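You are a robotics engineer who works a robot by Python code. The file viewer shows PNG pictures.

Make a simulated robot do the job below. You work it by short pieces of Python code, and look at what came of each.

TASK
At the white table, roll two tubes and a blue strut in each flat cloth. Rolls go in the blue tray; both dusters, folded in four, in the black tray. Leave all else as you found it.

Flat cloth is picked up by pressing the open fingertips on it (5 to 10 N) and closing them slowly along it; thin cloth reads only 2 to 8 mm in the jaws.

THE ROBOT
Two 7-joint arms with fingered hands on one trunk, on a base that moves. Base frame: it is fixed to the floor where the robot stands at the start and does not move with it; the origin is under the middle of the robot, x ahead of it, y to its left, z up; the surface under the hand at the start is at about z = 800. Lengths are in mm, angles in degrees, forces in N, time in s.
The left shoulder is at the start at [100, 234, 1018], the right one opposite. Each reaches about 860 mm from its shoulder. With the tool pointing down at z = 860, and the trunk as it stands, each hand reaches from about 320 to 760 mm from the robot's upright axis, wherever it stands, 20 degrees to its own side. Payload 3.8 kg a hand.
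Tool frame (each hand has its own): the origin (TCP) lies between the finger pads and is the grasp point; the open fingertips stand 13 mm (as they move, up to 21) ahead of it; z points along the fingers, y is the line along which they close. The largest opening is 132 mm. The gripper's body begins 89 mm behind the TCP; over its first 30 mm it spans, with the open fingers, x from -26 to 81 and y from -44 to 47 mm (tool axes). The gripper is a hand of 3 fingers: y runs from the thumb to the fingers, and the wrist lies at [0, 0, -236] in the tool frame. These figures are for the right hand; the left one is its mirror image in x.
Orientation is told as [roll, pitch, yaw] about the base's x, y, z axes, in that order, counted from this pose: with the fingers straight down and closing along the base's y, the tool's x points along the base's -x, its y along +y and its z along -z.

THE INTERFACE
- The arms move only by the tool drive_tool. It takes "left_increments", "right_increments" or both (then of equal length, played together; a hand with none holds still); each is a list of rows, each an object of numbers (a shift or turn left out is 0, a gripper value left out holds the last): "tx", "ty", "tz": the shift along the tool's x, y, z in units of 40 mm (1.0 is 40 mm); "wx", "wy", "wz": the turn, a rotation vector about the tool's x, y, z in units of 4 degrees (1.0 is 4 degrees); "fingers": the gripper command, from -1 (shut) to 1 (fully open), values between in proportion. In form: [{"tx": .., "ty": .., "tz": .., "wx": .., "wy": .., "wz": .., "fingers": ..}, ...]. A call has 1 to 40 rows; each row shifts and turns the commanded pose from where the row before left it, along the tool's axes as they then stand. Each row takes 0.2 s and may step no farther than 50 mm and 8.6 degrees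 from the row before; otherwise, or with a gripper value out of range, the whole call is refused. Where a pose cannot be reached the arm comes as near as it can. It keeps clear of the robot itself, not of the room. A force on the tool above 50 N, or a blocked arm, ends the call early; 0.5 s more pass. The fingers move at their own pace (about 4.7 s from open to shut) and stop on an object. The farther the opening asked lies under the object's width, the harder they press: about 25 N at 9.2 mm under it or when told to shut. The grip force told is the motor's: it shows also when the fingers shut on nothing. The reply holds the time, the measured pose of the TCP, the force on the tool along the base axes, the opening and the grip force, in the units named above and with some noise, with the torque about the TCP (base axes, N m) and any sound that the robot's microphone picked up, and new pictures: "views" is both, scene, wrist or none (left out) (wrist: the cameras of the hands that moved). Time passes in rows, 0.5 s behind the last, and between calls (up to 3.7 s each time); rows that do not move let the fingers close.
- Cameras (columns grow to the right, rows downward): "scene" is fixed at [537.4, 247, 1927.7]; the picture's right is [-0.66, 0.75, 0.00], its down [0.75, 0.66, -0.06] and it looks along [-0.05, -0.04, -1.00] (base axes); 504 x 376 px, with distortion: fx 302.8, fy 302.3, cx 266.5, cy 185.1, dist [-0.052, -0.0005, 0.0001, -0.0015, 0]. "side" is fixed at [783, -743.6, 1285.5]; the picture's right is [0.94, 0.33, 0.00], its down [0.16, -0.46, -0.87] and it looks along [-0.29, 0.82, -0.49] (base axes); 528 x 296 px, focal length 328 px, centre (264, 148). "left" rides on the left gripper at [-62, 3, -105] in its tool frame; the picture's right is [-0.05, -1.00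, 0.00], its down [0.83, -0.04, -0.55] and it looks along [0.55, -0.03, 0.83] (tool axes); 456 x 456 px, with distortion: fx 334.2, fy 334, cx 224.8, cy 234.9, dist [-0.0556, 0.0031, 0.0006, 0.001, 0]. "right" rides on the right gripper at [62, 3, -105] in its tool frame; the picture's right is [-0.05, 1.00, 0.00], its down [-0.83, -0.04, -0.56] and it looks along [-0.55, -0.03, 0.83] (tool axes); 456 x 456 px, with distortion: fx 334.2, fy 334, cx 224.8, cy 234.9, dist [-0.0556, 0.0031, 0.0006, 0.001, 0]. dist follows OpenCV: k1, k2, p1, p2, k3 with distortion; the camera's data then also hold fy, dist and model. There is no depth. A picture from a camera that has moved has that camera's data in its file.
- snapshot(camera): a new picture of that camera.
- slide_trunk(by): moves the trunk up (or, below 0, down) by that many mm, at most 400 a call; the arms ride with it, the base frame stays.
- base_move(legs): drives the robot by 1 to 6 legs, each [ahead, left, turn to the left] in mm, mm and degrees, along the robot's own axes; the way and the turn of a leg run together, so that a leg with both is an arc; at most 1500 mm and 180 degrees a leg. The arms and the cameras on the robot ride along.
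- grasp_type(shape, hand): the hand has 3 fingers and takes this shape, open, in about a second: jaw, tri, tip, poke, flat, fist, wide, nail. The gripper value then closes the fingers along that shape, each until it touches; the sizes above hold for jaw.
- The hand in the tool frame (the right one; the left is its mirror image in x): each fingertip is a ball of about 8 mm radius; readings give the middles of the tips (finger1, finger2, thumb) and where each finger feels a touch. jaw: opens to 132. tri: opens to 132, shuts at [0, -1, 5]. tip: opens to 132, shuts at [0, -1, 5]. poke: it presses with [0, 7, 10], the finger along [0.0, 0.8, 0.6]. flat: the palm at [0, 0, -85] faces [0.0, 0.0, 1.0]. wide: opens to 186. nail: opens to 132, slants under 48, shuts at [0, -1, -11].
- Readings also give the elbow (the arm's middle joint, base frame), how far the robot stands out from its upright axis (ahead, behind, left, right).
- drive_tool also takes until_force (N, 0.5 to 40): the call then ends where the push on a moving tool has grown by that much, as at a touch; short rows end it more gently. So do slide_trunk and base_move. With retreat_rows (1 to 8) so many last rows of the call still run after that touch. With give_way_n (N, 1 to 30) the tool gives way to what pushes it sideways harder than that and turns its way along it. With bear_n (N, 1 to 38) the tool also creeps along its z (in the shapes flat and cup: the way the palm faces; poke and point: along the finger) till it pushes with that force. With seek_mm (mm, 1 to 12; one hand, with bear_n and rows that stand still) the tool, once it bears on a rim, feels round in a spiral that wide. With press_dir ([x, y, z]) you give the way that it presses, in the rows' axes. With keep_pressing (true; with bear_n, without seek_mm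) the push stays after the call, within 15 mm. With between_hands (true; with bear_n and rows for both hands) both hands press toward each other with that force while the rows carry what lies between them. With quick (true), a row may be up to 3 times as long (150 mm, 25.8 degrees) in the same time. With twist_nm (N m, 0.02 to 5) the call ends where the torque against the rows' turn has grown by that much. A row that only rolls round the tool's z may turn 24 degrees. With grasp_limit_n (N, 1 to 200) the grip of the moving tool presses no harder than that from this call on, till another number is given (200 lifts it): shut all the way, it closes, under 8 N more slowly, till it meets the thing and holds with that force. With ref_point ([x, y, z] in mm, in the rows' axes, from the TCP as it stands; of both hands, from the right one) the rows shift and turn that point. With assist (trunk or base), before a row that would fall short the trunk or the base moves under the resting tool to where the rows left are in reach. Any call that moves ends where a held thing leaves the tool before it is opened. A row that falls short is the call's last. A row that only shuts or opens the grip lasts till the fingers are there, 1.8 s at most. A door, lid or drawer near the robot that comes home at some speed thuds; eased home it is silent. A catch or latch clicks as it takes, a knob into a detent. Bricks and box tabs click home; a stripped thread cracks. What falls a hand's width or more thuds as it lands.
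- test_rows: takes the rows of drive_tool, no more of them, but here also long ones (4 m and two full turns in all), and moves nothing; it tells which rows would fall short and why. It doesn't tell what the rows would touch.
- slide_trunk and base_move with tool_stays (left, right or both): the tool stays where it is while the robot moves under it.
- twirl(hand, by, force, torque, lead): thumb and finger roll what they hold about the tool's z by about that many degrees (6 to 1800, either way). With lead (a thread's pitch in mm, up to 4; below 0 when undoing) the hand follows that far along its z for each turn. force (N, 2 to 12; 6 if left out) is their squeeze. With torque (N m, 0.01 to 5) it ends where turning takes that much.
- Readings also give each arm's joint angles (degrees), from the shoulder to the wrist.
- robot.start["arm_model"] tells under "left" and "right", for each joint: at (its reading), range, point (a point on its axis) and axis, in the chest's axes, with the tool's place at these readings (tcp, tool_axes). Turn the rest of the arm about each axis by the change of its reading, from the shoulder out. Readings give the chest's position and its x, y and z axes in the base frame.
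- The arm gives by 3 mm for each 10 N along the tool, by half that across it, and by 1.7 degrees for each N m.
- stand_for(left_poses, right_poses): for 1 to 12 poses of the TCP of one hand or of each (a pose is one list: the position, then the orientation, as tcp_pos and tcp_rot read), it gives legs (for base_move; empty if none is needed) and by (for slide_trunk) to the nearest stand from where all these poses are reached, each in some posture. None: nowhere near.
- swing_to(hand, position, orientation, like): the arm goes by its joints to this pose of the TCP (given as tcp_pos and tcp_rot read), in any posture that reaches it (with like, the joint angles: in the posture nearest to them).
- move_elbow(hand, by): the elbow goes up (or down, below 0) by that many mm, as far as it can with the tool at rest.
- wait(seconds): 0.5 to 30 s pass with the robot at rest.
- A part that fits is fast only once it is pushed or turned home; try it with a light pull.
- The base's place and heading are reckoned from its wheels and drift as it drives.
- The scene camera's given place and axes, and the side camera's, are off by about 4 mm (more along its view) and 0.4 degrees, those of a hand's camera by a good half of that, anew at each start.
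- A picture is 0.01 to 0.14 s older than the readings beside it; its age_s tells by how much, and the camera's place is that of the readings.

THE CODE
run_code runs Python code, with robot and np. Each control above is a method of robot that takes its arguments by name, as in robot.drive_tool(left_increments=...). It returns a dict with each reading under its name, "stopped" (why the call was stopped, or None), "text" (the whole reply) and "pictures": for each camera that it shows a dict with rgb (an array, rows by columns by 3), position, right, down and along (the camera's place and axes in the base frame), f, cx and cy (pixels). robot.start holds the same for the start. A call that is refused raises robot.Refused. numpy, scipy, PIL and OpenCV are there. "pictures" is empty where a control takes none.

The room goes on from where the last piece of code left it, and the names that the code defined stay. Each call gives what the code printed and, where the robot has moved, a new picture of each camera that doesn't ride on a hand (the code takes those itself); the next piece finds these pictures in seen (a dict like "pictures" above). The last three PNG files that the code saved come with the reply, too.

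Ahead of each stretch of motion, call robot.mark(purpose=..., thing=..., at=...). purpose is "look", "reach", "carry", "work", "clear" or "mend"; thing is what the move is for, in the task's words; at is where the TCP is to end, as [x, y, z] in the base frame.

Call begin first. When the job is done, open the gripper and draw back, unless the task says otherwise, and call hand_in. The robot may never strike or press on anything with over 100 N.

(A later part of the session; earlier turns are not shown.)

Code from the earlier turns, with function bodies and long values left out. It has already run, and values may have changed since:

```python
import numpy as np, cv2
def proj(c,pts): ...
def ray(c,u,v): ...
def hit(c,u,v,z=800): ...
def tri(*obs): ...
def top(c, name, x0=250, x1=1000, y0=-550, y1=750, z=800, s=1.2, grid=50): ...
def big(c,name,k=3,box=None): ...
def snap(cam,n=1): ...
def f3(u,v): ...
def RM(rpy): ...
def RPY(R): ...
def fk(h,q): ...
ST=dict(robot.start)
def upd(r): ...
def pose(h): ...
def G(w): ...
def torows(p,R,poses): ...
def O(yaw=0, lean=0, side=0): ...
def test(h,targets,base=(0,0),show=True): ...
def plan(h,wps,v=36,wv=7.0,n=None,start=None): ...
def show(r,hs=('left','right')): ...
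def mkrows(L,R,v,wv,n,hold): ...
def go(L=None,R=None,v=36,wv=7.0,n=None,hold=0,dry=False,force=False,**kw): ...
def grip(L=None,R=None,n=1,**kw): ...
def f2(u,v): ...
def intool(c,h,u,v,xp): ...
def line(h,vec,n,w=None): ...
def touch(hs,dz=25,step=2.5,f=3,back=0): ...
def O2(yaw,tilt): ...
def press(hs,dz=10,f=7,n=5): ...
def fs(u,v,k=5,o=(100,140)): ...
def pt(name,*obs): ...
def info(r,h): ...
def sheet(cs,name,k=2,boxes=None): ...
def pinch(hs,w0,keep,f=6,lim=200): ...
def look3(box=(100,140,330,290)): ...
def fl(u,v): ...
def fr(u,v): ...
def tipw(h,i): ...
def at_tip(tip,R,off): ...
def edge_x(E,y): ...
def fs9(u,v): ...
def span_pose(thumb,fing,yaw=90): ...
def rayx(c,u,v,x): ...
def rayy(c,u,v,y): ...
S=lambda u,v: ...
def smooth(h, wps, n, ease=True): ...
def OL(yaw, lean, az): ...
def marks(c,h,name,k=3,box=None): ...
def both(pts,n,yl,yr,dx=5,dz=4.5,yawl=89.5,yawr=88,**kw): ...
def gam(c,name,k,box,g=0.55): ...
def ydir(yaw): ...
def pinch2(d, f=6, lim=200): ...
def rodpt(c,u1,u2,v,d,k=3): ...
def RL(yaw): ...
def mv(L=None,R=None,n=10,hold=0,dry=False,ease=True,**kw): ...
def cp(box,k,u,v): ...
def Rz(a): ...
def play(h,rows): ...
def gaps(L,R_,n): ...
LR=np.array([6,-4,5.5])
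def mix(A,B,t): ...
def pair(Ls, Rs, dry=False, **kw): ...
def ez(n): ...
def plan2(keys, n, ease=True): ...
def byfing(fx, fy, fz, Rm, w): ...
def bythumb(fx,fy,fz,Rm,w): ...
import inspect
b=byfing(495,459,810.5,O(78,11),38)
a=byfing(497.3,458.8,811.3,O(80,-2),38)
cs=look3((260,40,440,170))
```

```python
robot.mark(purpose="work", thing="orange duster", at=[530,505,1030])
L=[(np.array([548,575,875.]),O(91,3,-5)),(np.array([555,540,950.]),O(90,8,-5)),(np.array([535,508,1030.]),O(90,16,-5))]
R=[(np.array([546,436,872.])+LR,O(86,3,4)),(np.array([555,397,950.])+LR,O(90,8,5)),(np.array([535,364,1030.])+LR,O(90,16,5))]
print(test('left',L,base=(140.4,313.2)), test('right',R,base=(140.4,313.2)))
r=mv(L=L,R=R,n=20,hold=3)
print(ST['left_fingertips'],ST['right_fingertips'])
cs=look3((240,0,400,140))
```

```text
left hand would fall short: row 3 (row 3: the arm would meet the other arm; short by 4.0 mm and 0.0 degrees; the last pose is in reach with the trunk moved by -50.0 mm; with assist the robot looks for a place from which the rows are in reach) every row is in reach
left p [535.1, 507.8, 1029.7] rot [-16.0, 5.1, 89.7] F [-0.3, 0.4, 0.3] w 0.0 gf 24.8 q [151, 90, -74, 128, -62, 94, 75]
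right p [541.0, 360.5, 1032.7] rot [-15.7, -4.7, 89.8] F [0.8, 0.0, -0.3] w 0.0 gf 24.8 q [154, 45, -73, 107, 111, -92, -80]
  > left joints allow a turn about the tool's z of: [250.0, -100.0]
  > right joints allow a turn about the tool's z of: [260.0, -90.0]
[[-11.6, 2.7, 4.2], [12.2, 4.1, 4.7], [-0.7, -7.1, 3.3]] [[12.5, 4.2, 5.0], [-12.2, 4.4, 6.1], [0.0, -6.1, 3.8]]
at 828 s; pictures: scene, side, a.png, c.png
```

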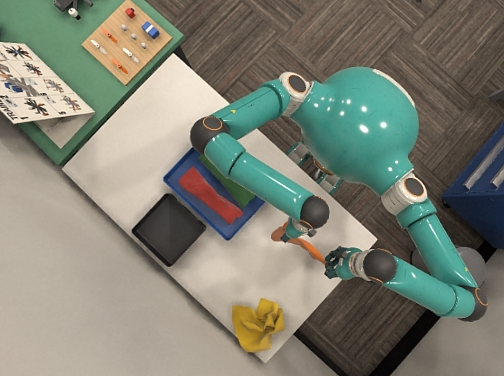

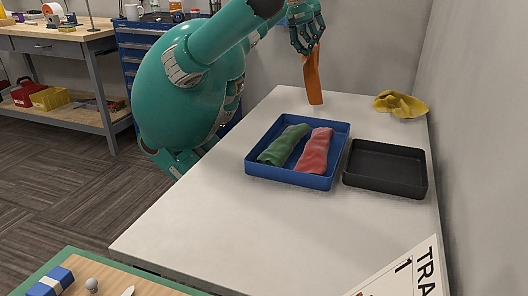

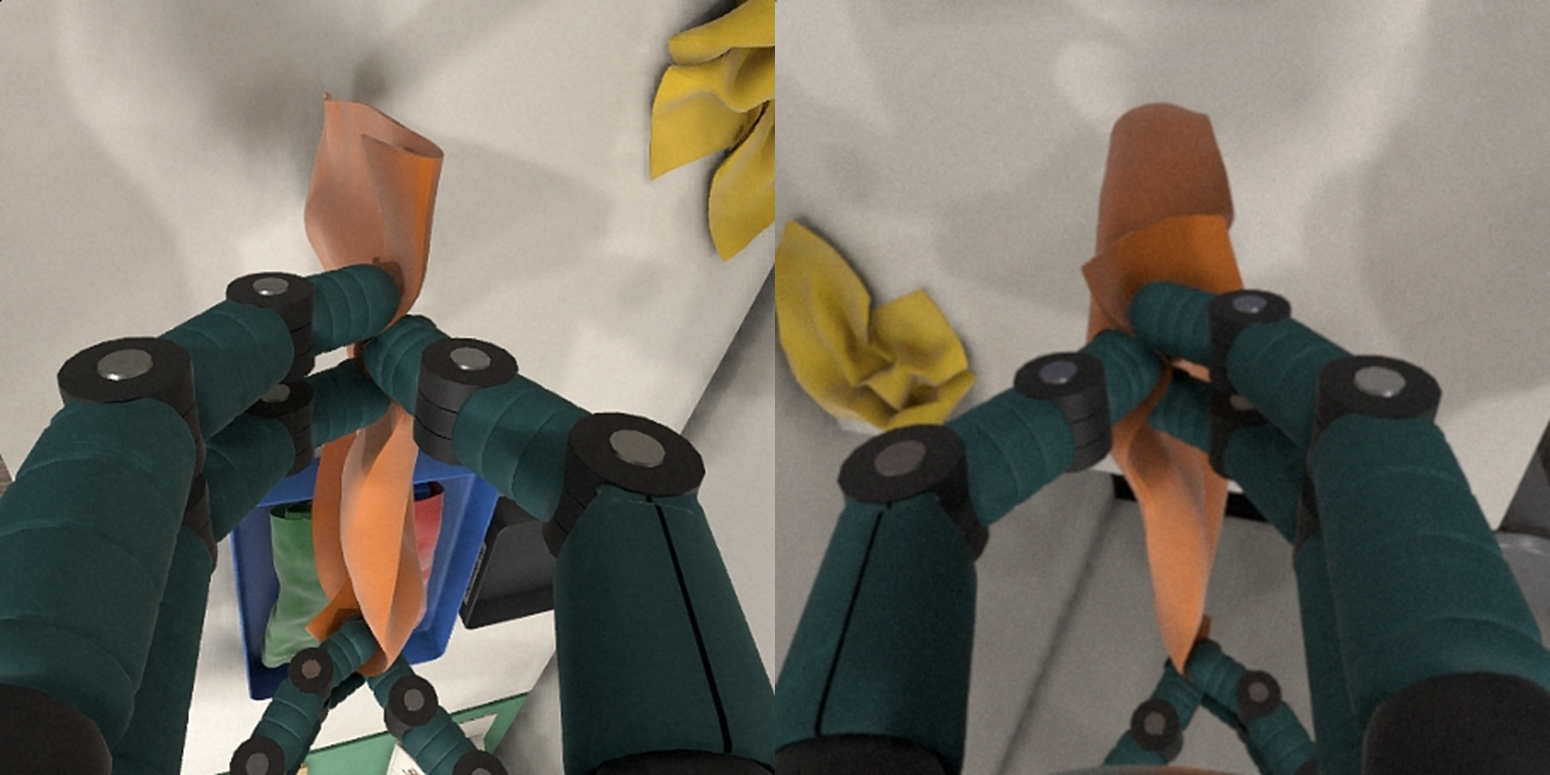

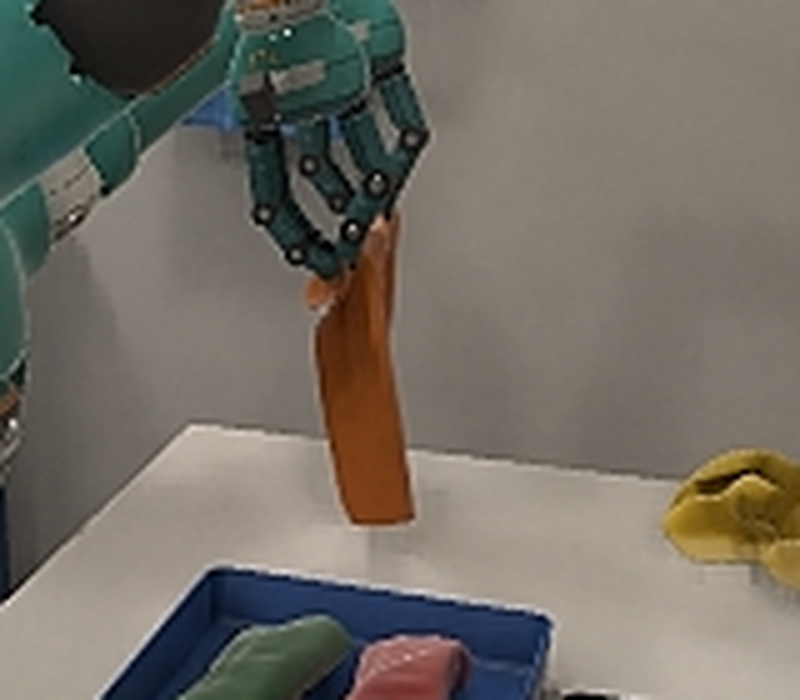

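```python
gam(cs[0],'a.png',6,(150,30,290,200),0.8)
gam(cs[1],'b.png',6,(150,30,300,200),0.8)
c=snap('scene',6)
top(c,'c.png',440,640,280,600,850,4,50)
sd=snap('side',4)
print(rayy(sd,*cp((240,0,400,140),5,350,522),340), rayy(sd,*cp((240,0,400,140),5,413,519),340))
```

```text
[572.24545325 340.         851.90922431] [616.50673751 340.         859.99632753]
at 828 s; pictures: a.png, b.png, c.png
```

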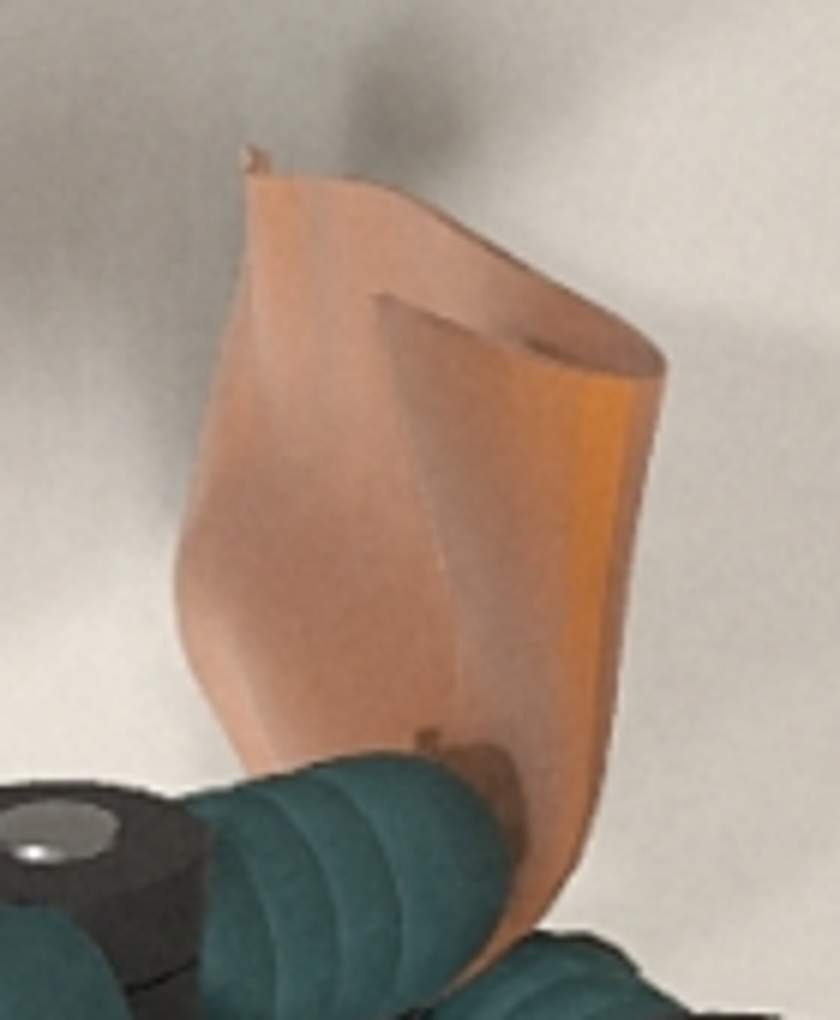

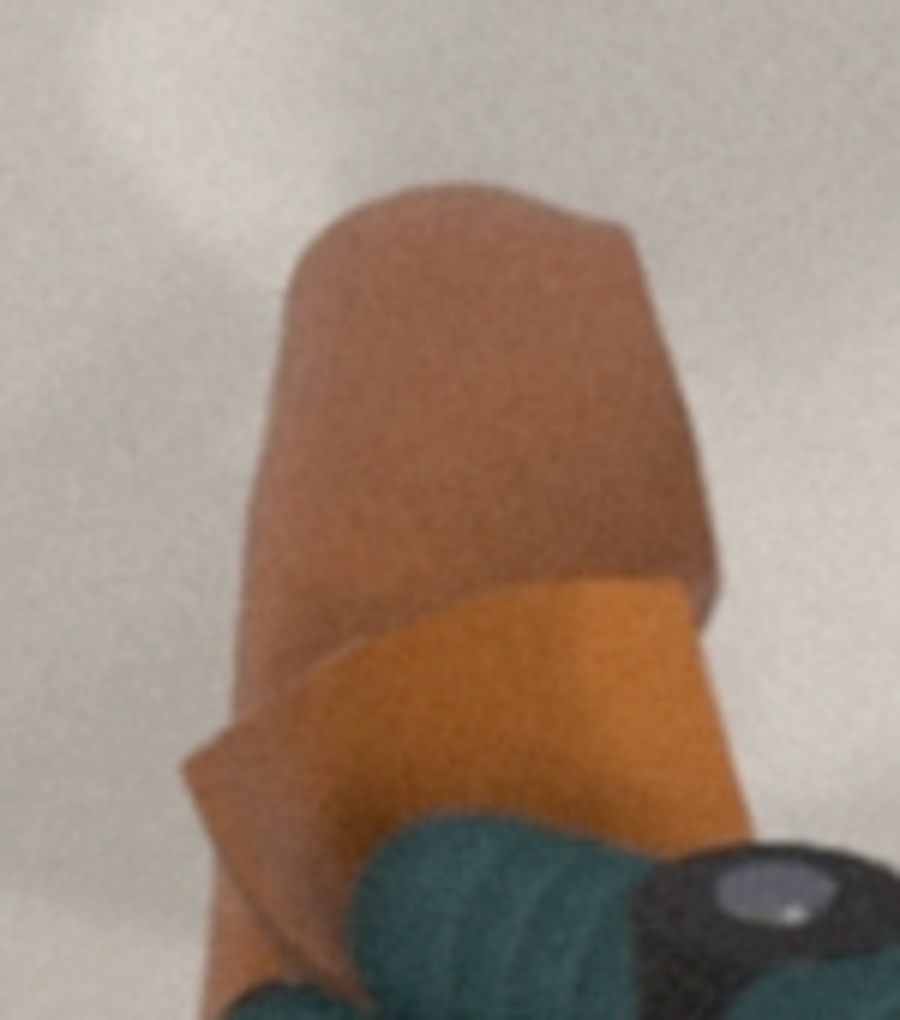

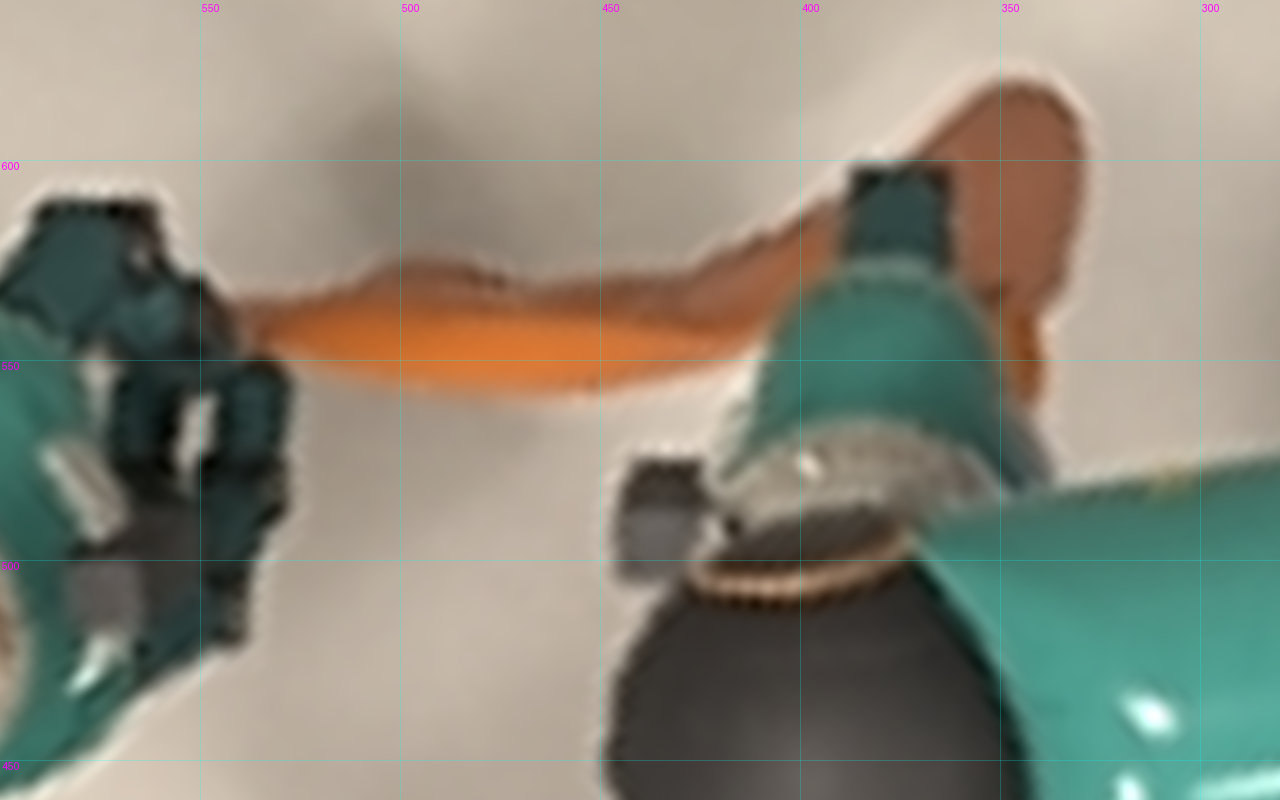

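```python
L=[(np.array([528,511.5,1005.]),O(82,8,1))]
R=[(np.array([528,360.5,1005.])+LR,O(100,8,-2))]
def both(L,R):
    pl,Rl=pose('left'); pr,Rr=pose('right')
    a=torows(pl,Rl,[(q[0],q[1],None) for q in L]); b=torows(pr,Rr,[(q[0],q[1],None) for q in R])
    return robot.test_rows(left_increments=a,right_increments=b)['text'].split('\n')[0:2]
print(both(L,R))
r=mv(L=L,R=R,n=7,hold=3)
print(ST['left_fingertips'],ST['right_fingertips'])
cs=look3((240,0,400,140))
c=snap('scene',4)
top(c,'b.png',440,640,280,600,830,4,50)
```

```text
['every row is in reach', 'left fingertips at the last pose, as now bent (base frame): [[528.0, 524.0, 1001.0], [524.0, 500.0, 1000.0], [536.0, 511.0, 1002.0]]']
left p [528.2, 511.7, 1004.9] rot [-7.9, -2.0, 82.4] F [-0.5, 0.0, 1.0] w 0.0 gf 24.5 q [148, 86, -75, 126, -60, 99, 68]
right p [534.1, 356.3, 1010.9] rot [-8.0, 3.3, 100.0] F [0.4, 0.4, -0.6] w 0.0 gf 24.8 q [151, 40, -73, 102, 115, -98, -93]
  > left joints allow a turn about the tool's z of: [240.0, -110.0]
  > right joints allow a turn about the tool's z of: [270.0, -80.0]
[[-11.6, 2.7, 4.2], [12.2, 4.1, 4.7], [-0.7, -7.1, 3.3]] [[12.5, 4.2, 5.0], [-12.2, 4.4, 6.1], [0.0, -6.1, 3.8]]
at 830 s; pictures: scene, side, a.png, c.png, b.png
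```

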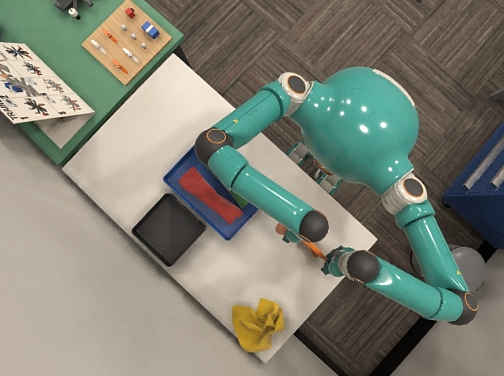

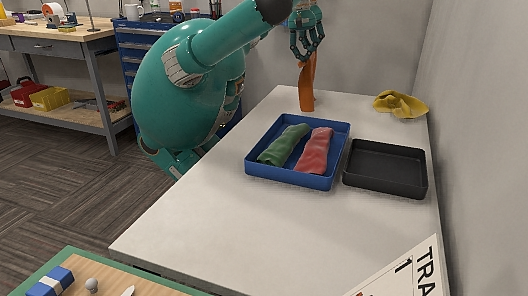

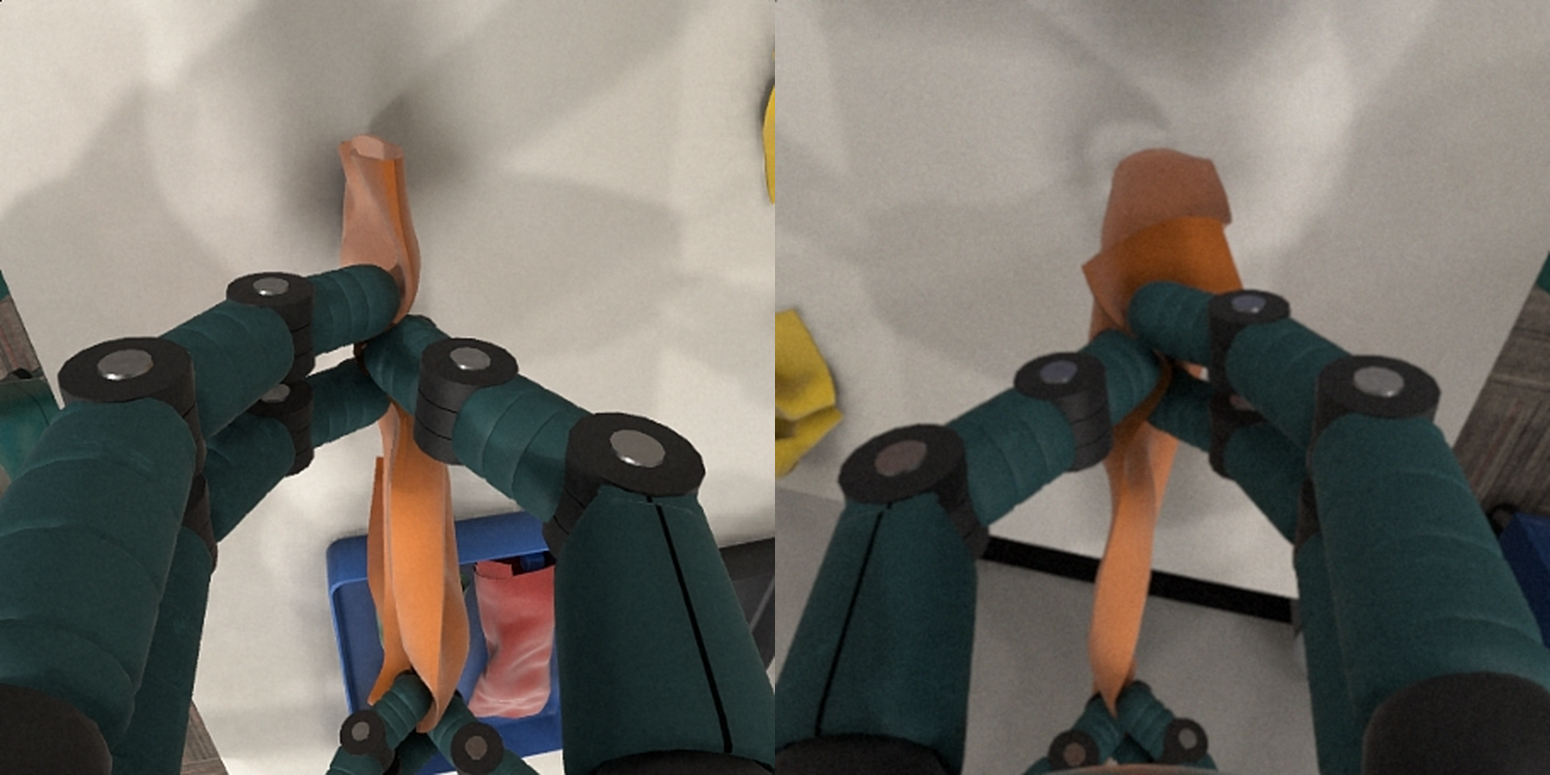

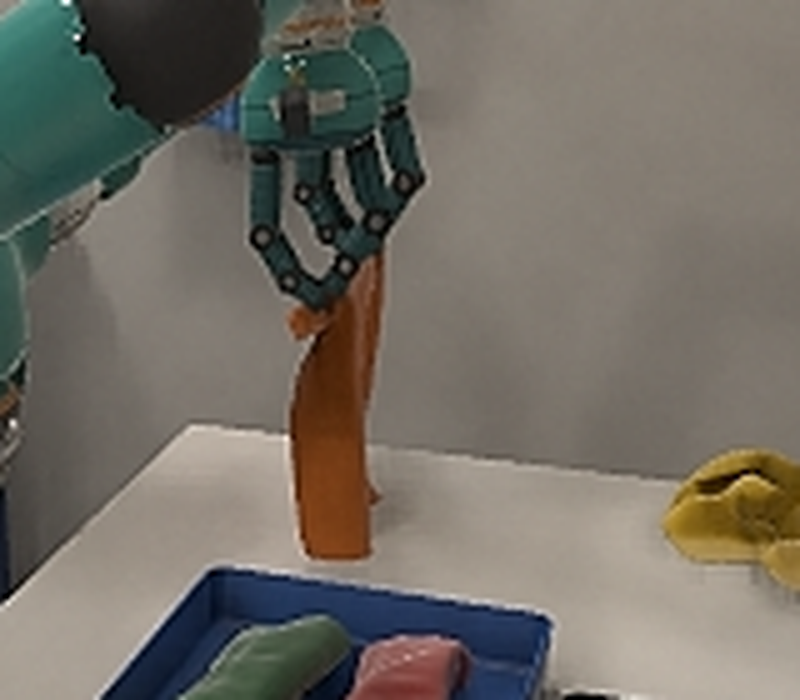

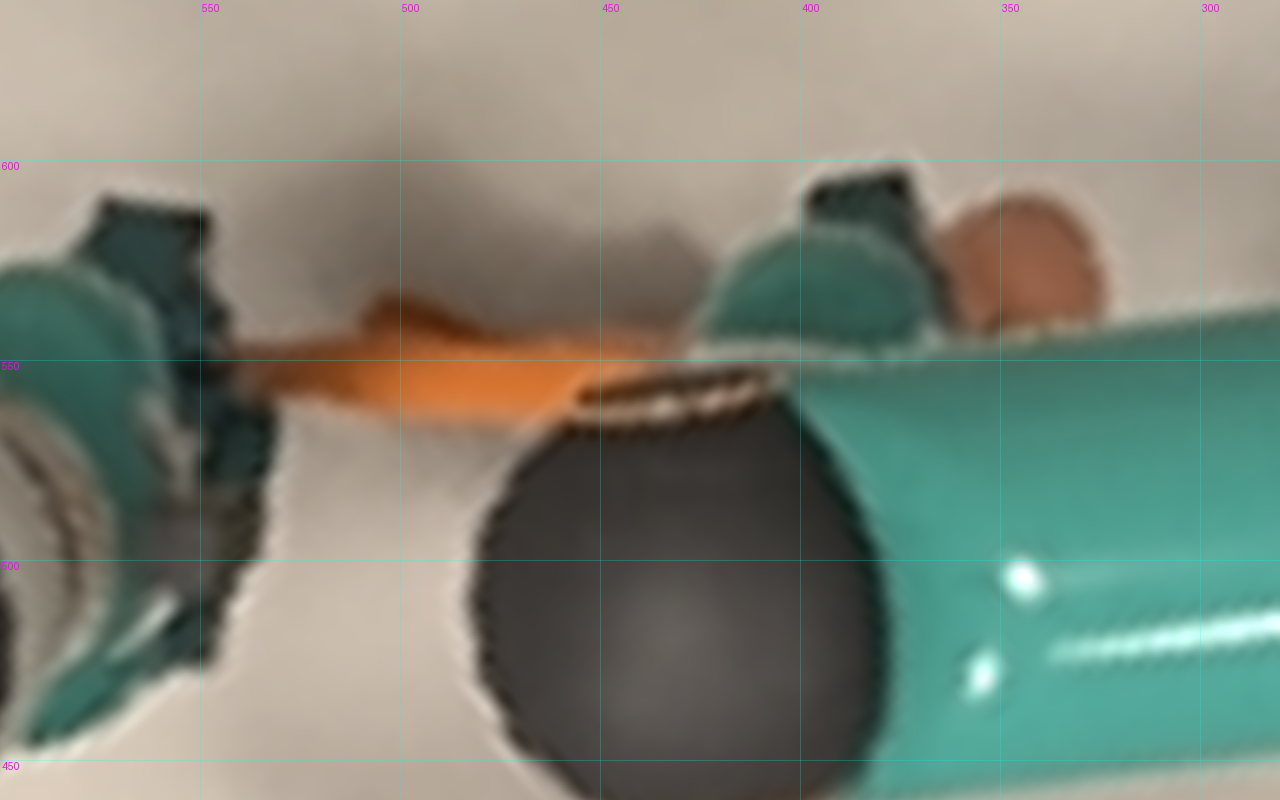

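```python
sd=snap('side',4); box=(240,0,400,140)
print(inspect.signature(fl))
pt('D',(cs[1],*fr(1213,160)),(cs[0],*fl(378,457)))
pt('D side',(cs[1],*fr(1213,160)),(sd,*cp(box,5,308,556)))
pt('C',(cs[0],*fl(341,143)),(sd,*cp(box,5,380,498)))
print(rayy(sd,*cp(box,5,380,498),505), rayy(sd,*cp(box,5,370,556),340))
gam(cs[0],'a.png',8,(170,60,270,180),0.8)
gam(sd,'c.png',14,(285,50,335,120),0.8)
```

```text
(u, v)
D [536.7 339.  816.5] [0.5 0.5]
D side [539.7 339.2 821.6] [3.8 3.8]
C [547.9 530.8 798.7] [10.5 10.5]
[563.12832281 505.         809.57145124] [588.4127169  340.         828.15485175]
at 830 s; pictures: a.png, c.png
```

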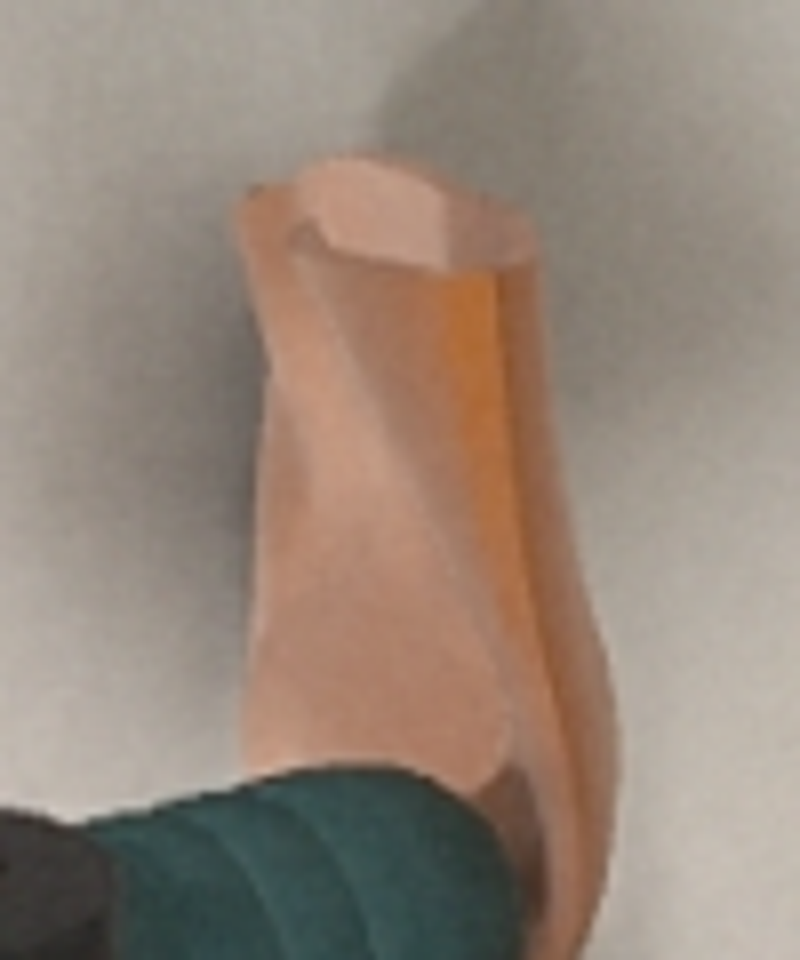

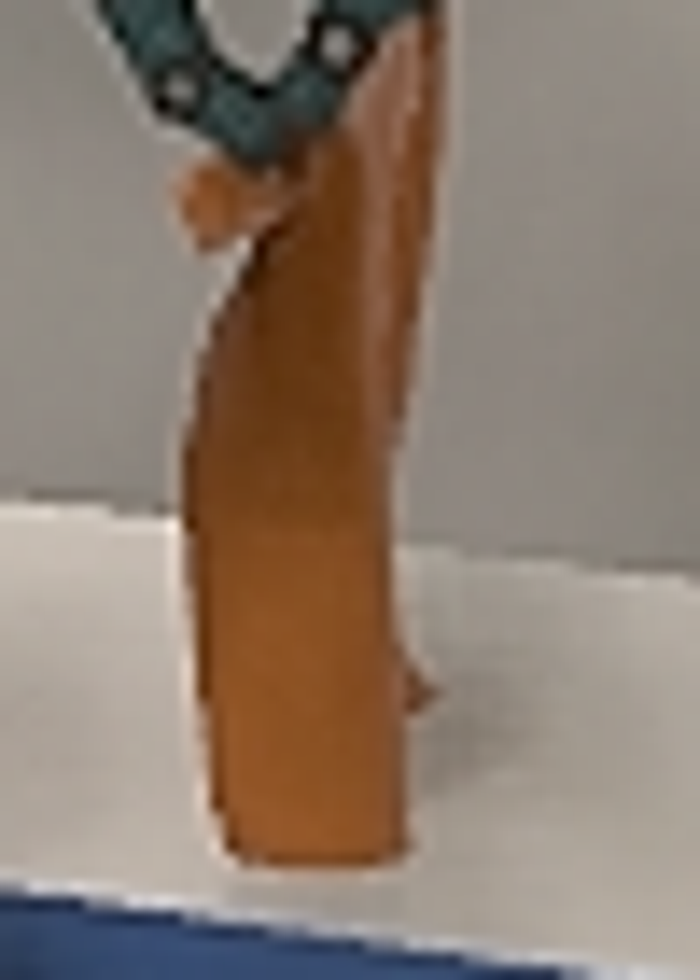

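```python
L=[(np.array([524,510,1024.]),O(84,8,1))]
R=[(np.array([524,361,996.])+LR,O(104,6,-4))]
print(both(L,R))
r=mv(L=L,R=R,n=5,hold=3)
print(ST['left_fingertips'],ST['right_fingertips'])
cs=look3((240,0,400,140))
c=snap('scene',4)
top(c,'b.png',440,640,280,600,830,4,50)
```

```text
['every row is in reach', 'left fingertips at the last pose, as now bent (base frame): [[523.0, 522.0, 1020.0], [521.0, 499.0, 1019.0], [532.0, 509.0, 1022.0]]']
left p [524.3, 510.1, 1024.0] rot [-7.6, -2.3, 83.8] F [-0.5, -0.6, 0.3] w 0.0 gf 25.1 q [150, 84, -74, 124, -58, 102, 70]
right p [530.3, 357.1, 1001.3] rot [-4.8, 5.1, 104.0] F [0.1, 1.0, -0.5] w 0.0 gf 24.6 q [150, 39, -73, 100, 116, -100, -97]
  > left joints allow a turn about the tool's z of: [250.0, -100.0]
  > right joints allow a turn about the tool's z of: [280.0, -80.0]
[[-11.6, 2.7, 4.2], [12.2, 4.1, 4.7], [-0.7, -7.1, 3.3]] [[12.5, 4.2, 5.0], [-12.2, 4.4, 6.1], [0.0, -6.1, 3.8]]
at 833 s; pictures: scene, side, a.png, c.png, b.png
```

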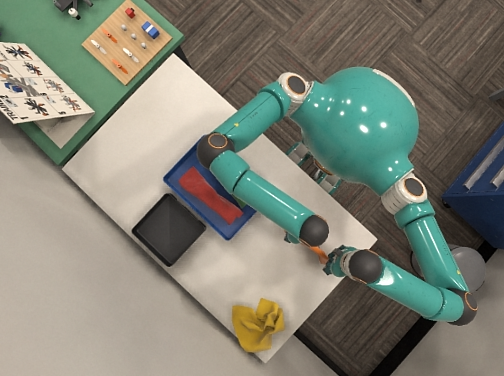

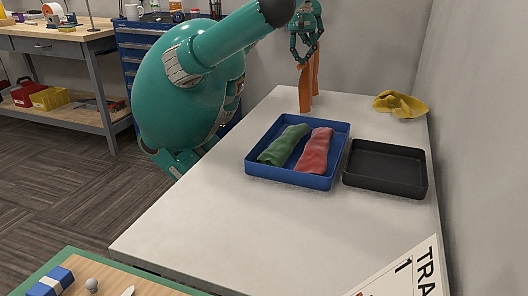

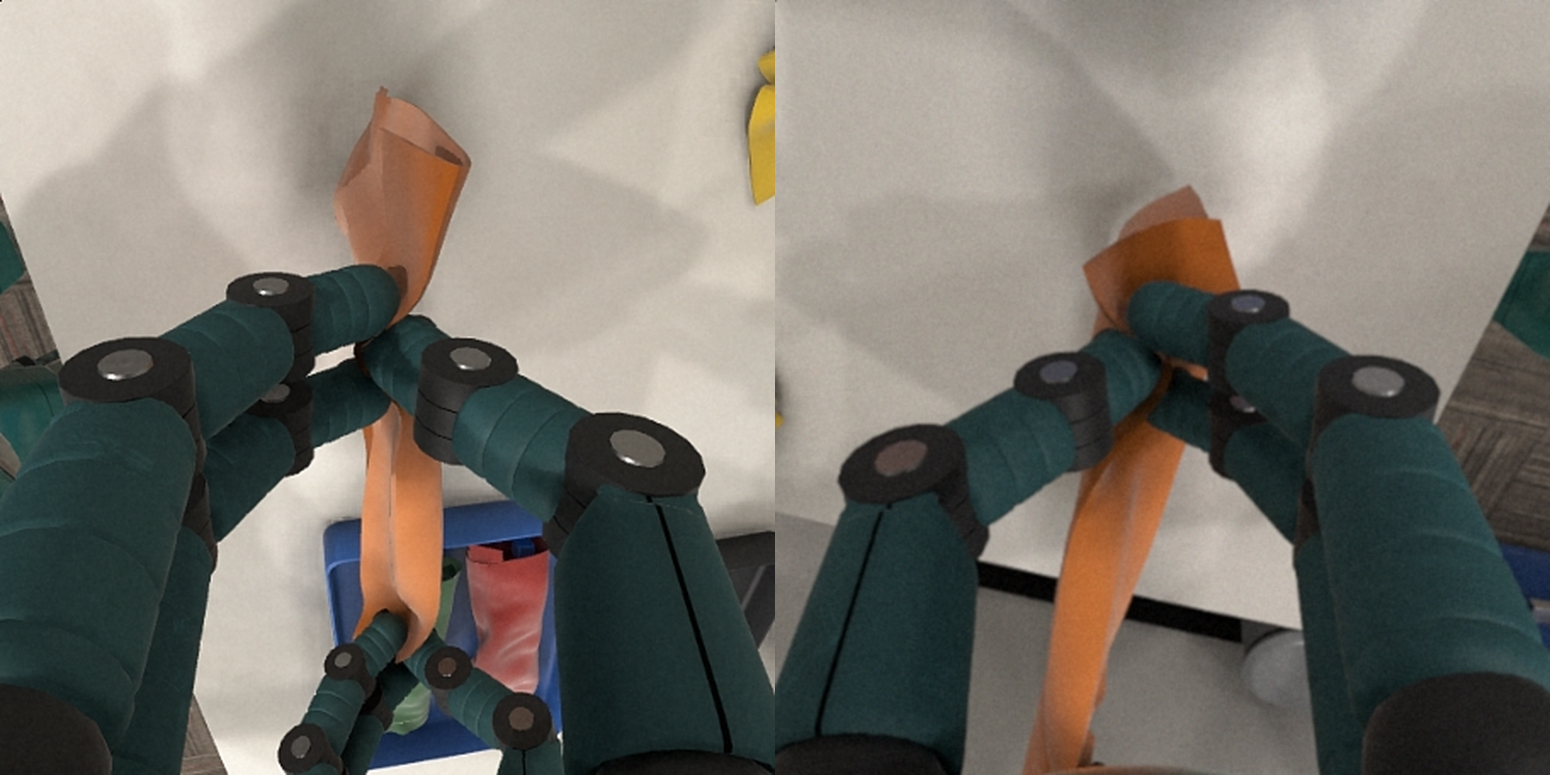

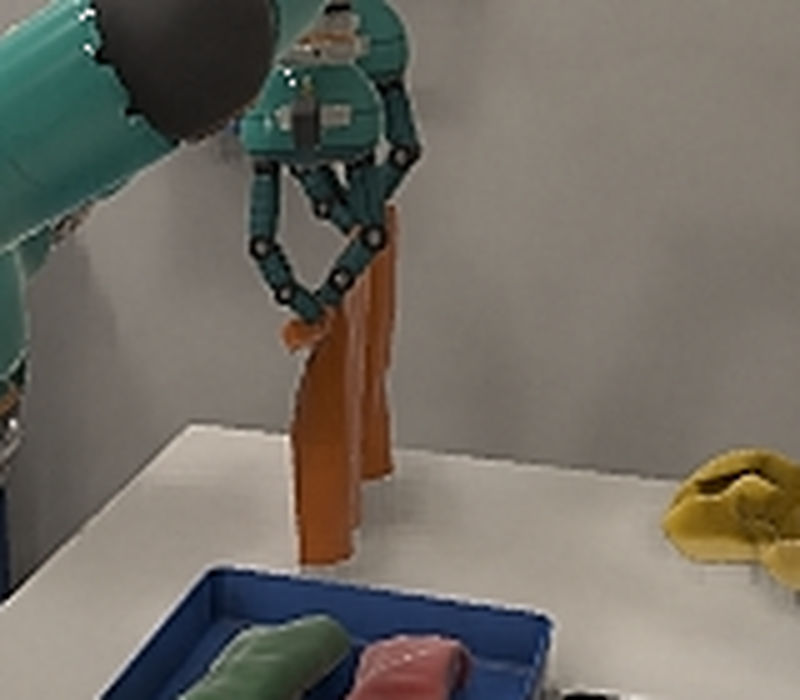

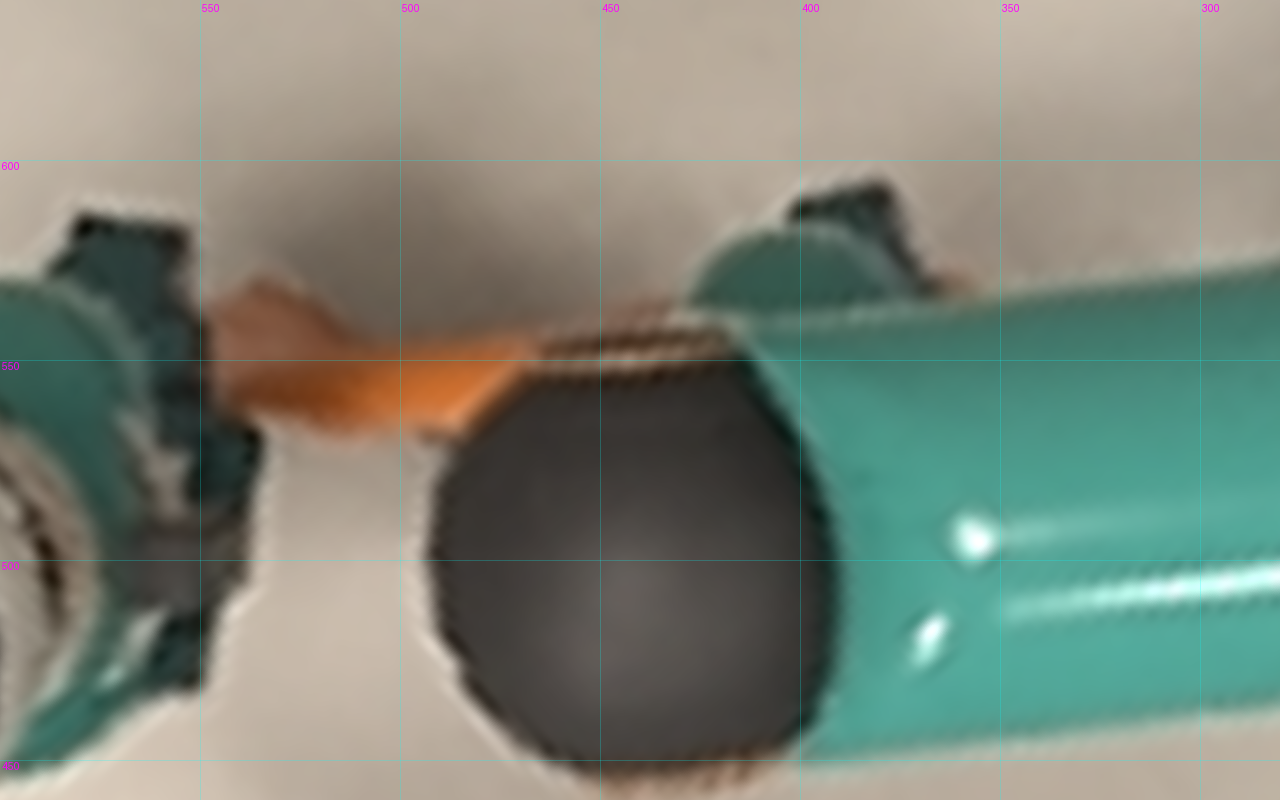

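```python
robot.mark(purpose="work", thing="orange duster", at=[672,510,890])
L=[(np.array([550,510,1000.]),O(85,5,1)),(np.array([600,510,962.]),O(87,2,0)),(np.array([660,510,907.]),O(88,0,-1)),(np.array([672,510,890.]),O(88,0,-1))]
R=[(np.array([550,361,976.])+LR,O(102,4,-3)),(np.array([600,361,940.])+LR,O(98,2,-1)),(np.array([660,361,887.])+LR,O(94,0,0)),(np.array([672,361,871.])+LR,O(93,0,1))]
print(both(L,R))
r=mv(L=L,R=R,n=16,hold=1)
print(ST['left_fingertips'],ST['right_fingertips'])
cs=look3((260,20,420,140))
c=snap('scene',4)
top(c,'b.png',480,760,280,600,800,3.5,50)
```

```text
['every row is in reach', 'left fingertips at the last pose, as now bent (base frame): [[669.0, 522.0, 886.0], [669.0, 498.0, 886.0], [679.0, 509.0, 887.0]]']
left p [672.2, 509.5, 890.6] rot [-0.6, 1.3, 87.9] F [-0.3, -0.2, 0.7] w 0.0 gf 25.1 q [131, 73, -84, 101, -73, 89, 54]
right p [678.1, 356.1, 876.3] rot [-0.1, -0.8, 93.3] F [0.3, 0.1, -0.4] w 0.0 gf 25.0 q [133, 35, -82, 78, 105, -90, -111]
  > left joints allow a turn about the tool's z of: [230.0, -120.0]
  > right joints allow a turn about the tool's z of: [310.0, -60.0]
[[-11.6, 2.7, 4.2], [12.2, 4.1, 4.7], [-0.7, -7.1, 3.3]] [[12.5, 4.2, 5.0], [-12.2, 4.4, 6.1], [0.0, -6.1, 3.8]]
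at 837 s; pictures: scene, side, a.png, c.png, b.png
```

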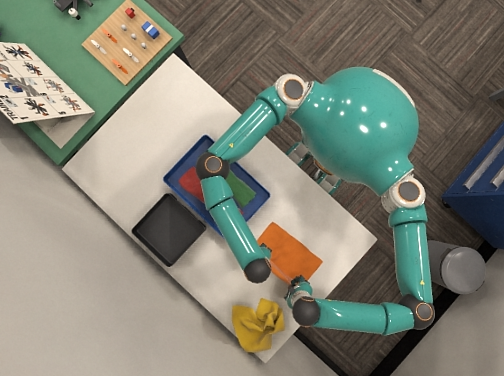

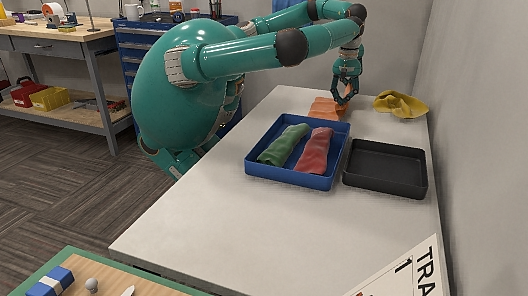

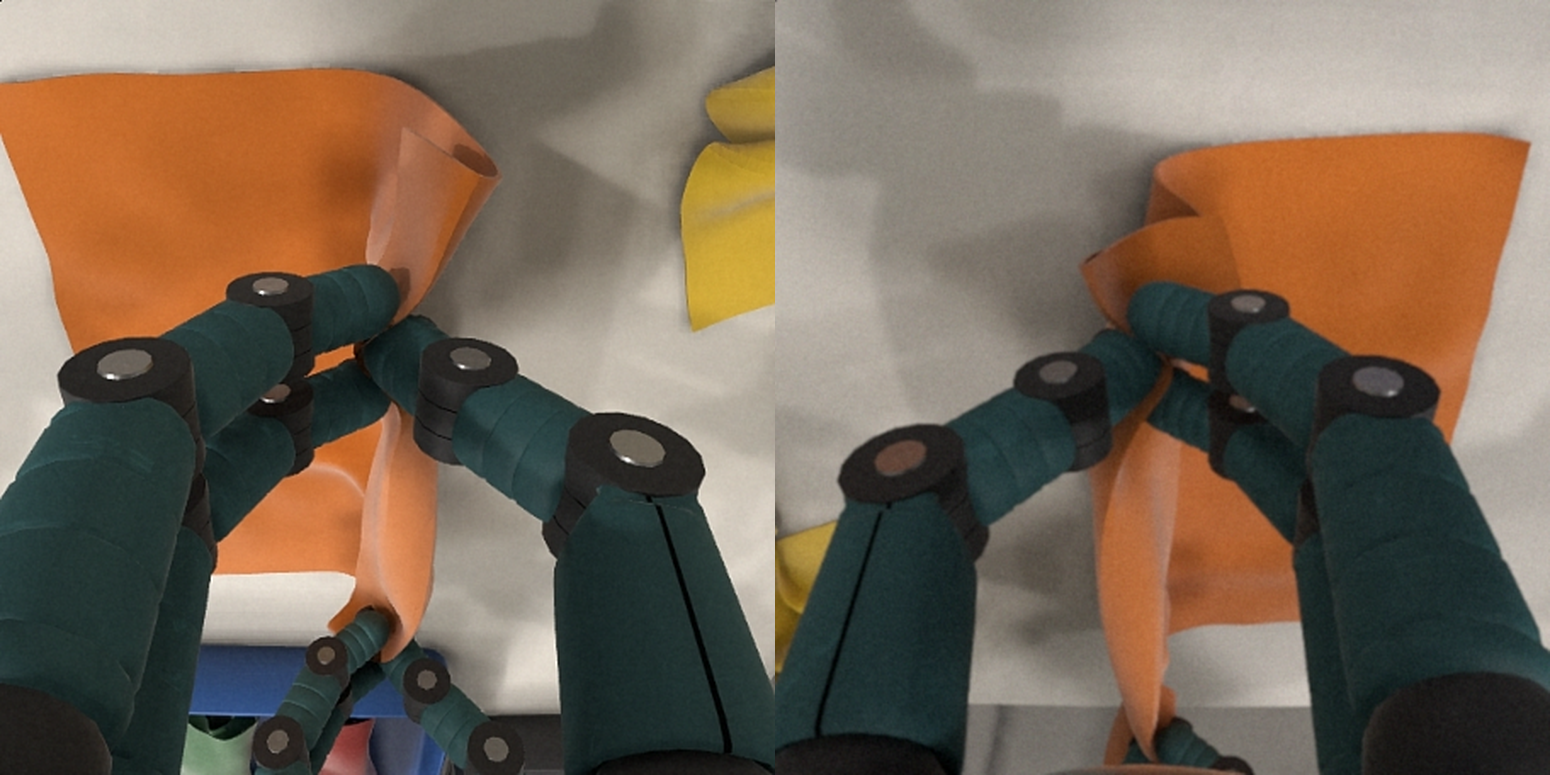

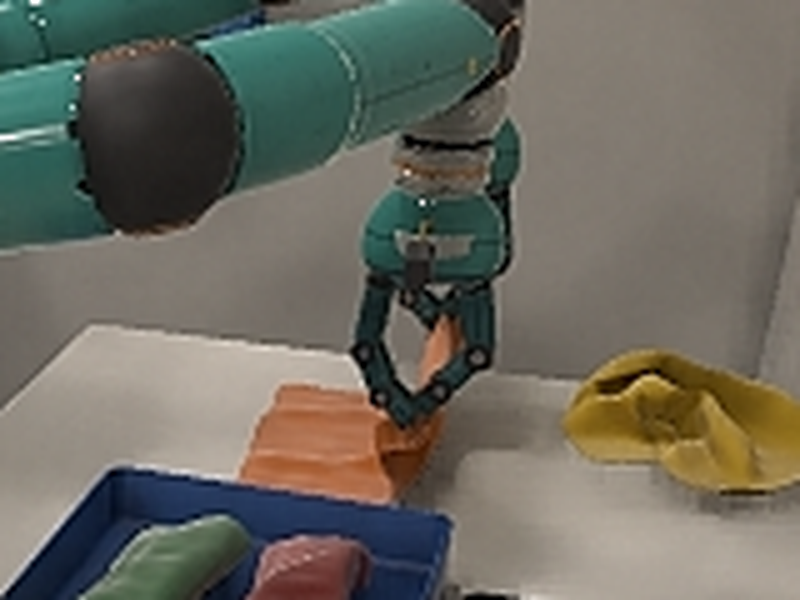

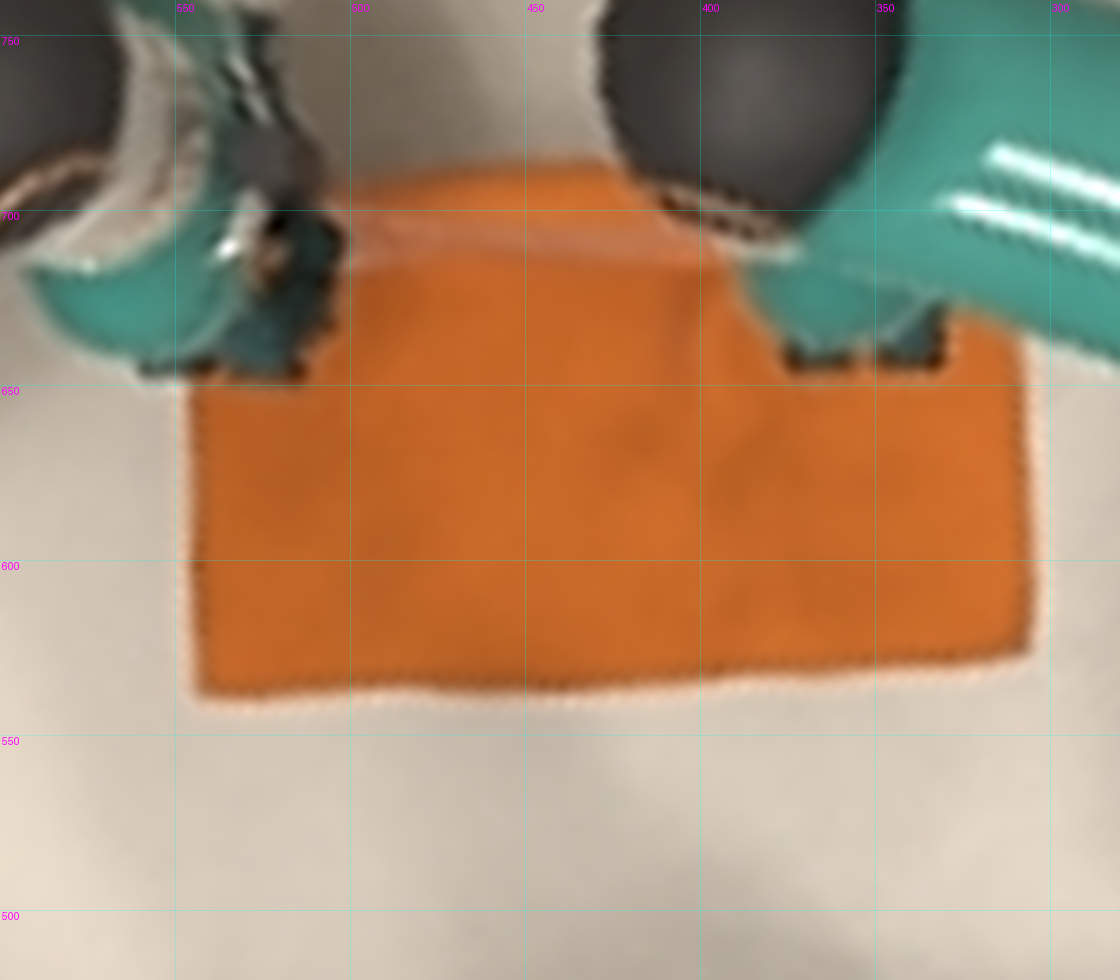

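```python
print(hit(cs[0],*fl(0,85),799), hit(cs[0],*fl(48,250),799), hit(cs[1],*fr(1529,143),804.5)-LR, hit(cs[1],*fr(1480,330),804.5)-LR)
robot.mark(purpose="work", thing="orange duster", at=[599,507,822])
L=[(np.array([650,509,882.]),O(89,0,-1)),(np.array([622,508,860.]),O(91,0,-1)),(np.array([604,507,838.]),O(93,0,-1)),(np.array([600,507,826.]),O(93,0,-1))]
R=[(np.array([658,360,865.])+LR,O(93,0,1)),(np.array([638,358,849.])+LR,O(93,0,1)),(np.array([624,357,834.])+LR,O(93,0,1)),(np.array([621,357,825.])+LR,O(93,0,1))]
print(both(L,R))
r=mv(L=L,R=R,n=12,hold=1)
cs=look3((260,20,420,140))
c=snap('scene',4)
top(c,'b.png',480,760,280,600,800,3.5,50)
```

```text
[554.20862258 555.69683168 799.        ] [553.53026909 502.18706777 799.        ] [563.34229968 324.31652146 799.        ] [558.96247848 385.85117842 799.        ]
['every row is in reach', 'left fingertips at the last pose, as now bent (base frame): [[595.0, 519.0, 822.0], [597.0, 495.0, 822.0], [606.0, 507.0, 823.0]]']
left p [599.6, 507.0, 827.2] rot [0.5, 0.9, 93.1] F [-0.1, 0.1, 0.7] w 0.0 gf 24.9 q [127, 78, -88, 120, -77, 81, 70]
right p [626.2, 353.7, 830.7] rot [0.0, -0.8, 92.8] F [0.5, 0.3, -0.4] w 0.0 gf 25.1 q [130, 38, -84, 93, 102, -84, -100]
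  > left joints allow a turn about the tool's z of: [240.0, -100.0]
  > right joints allow a turn about the tool's z of: [300.0, -70.0]
at 840 s; pictures: scene, side, a.png, c.png, b.png
```

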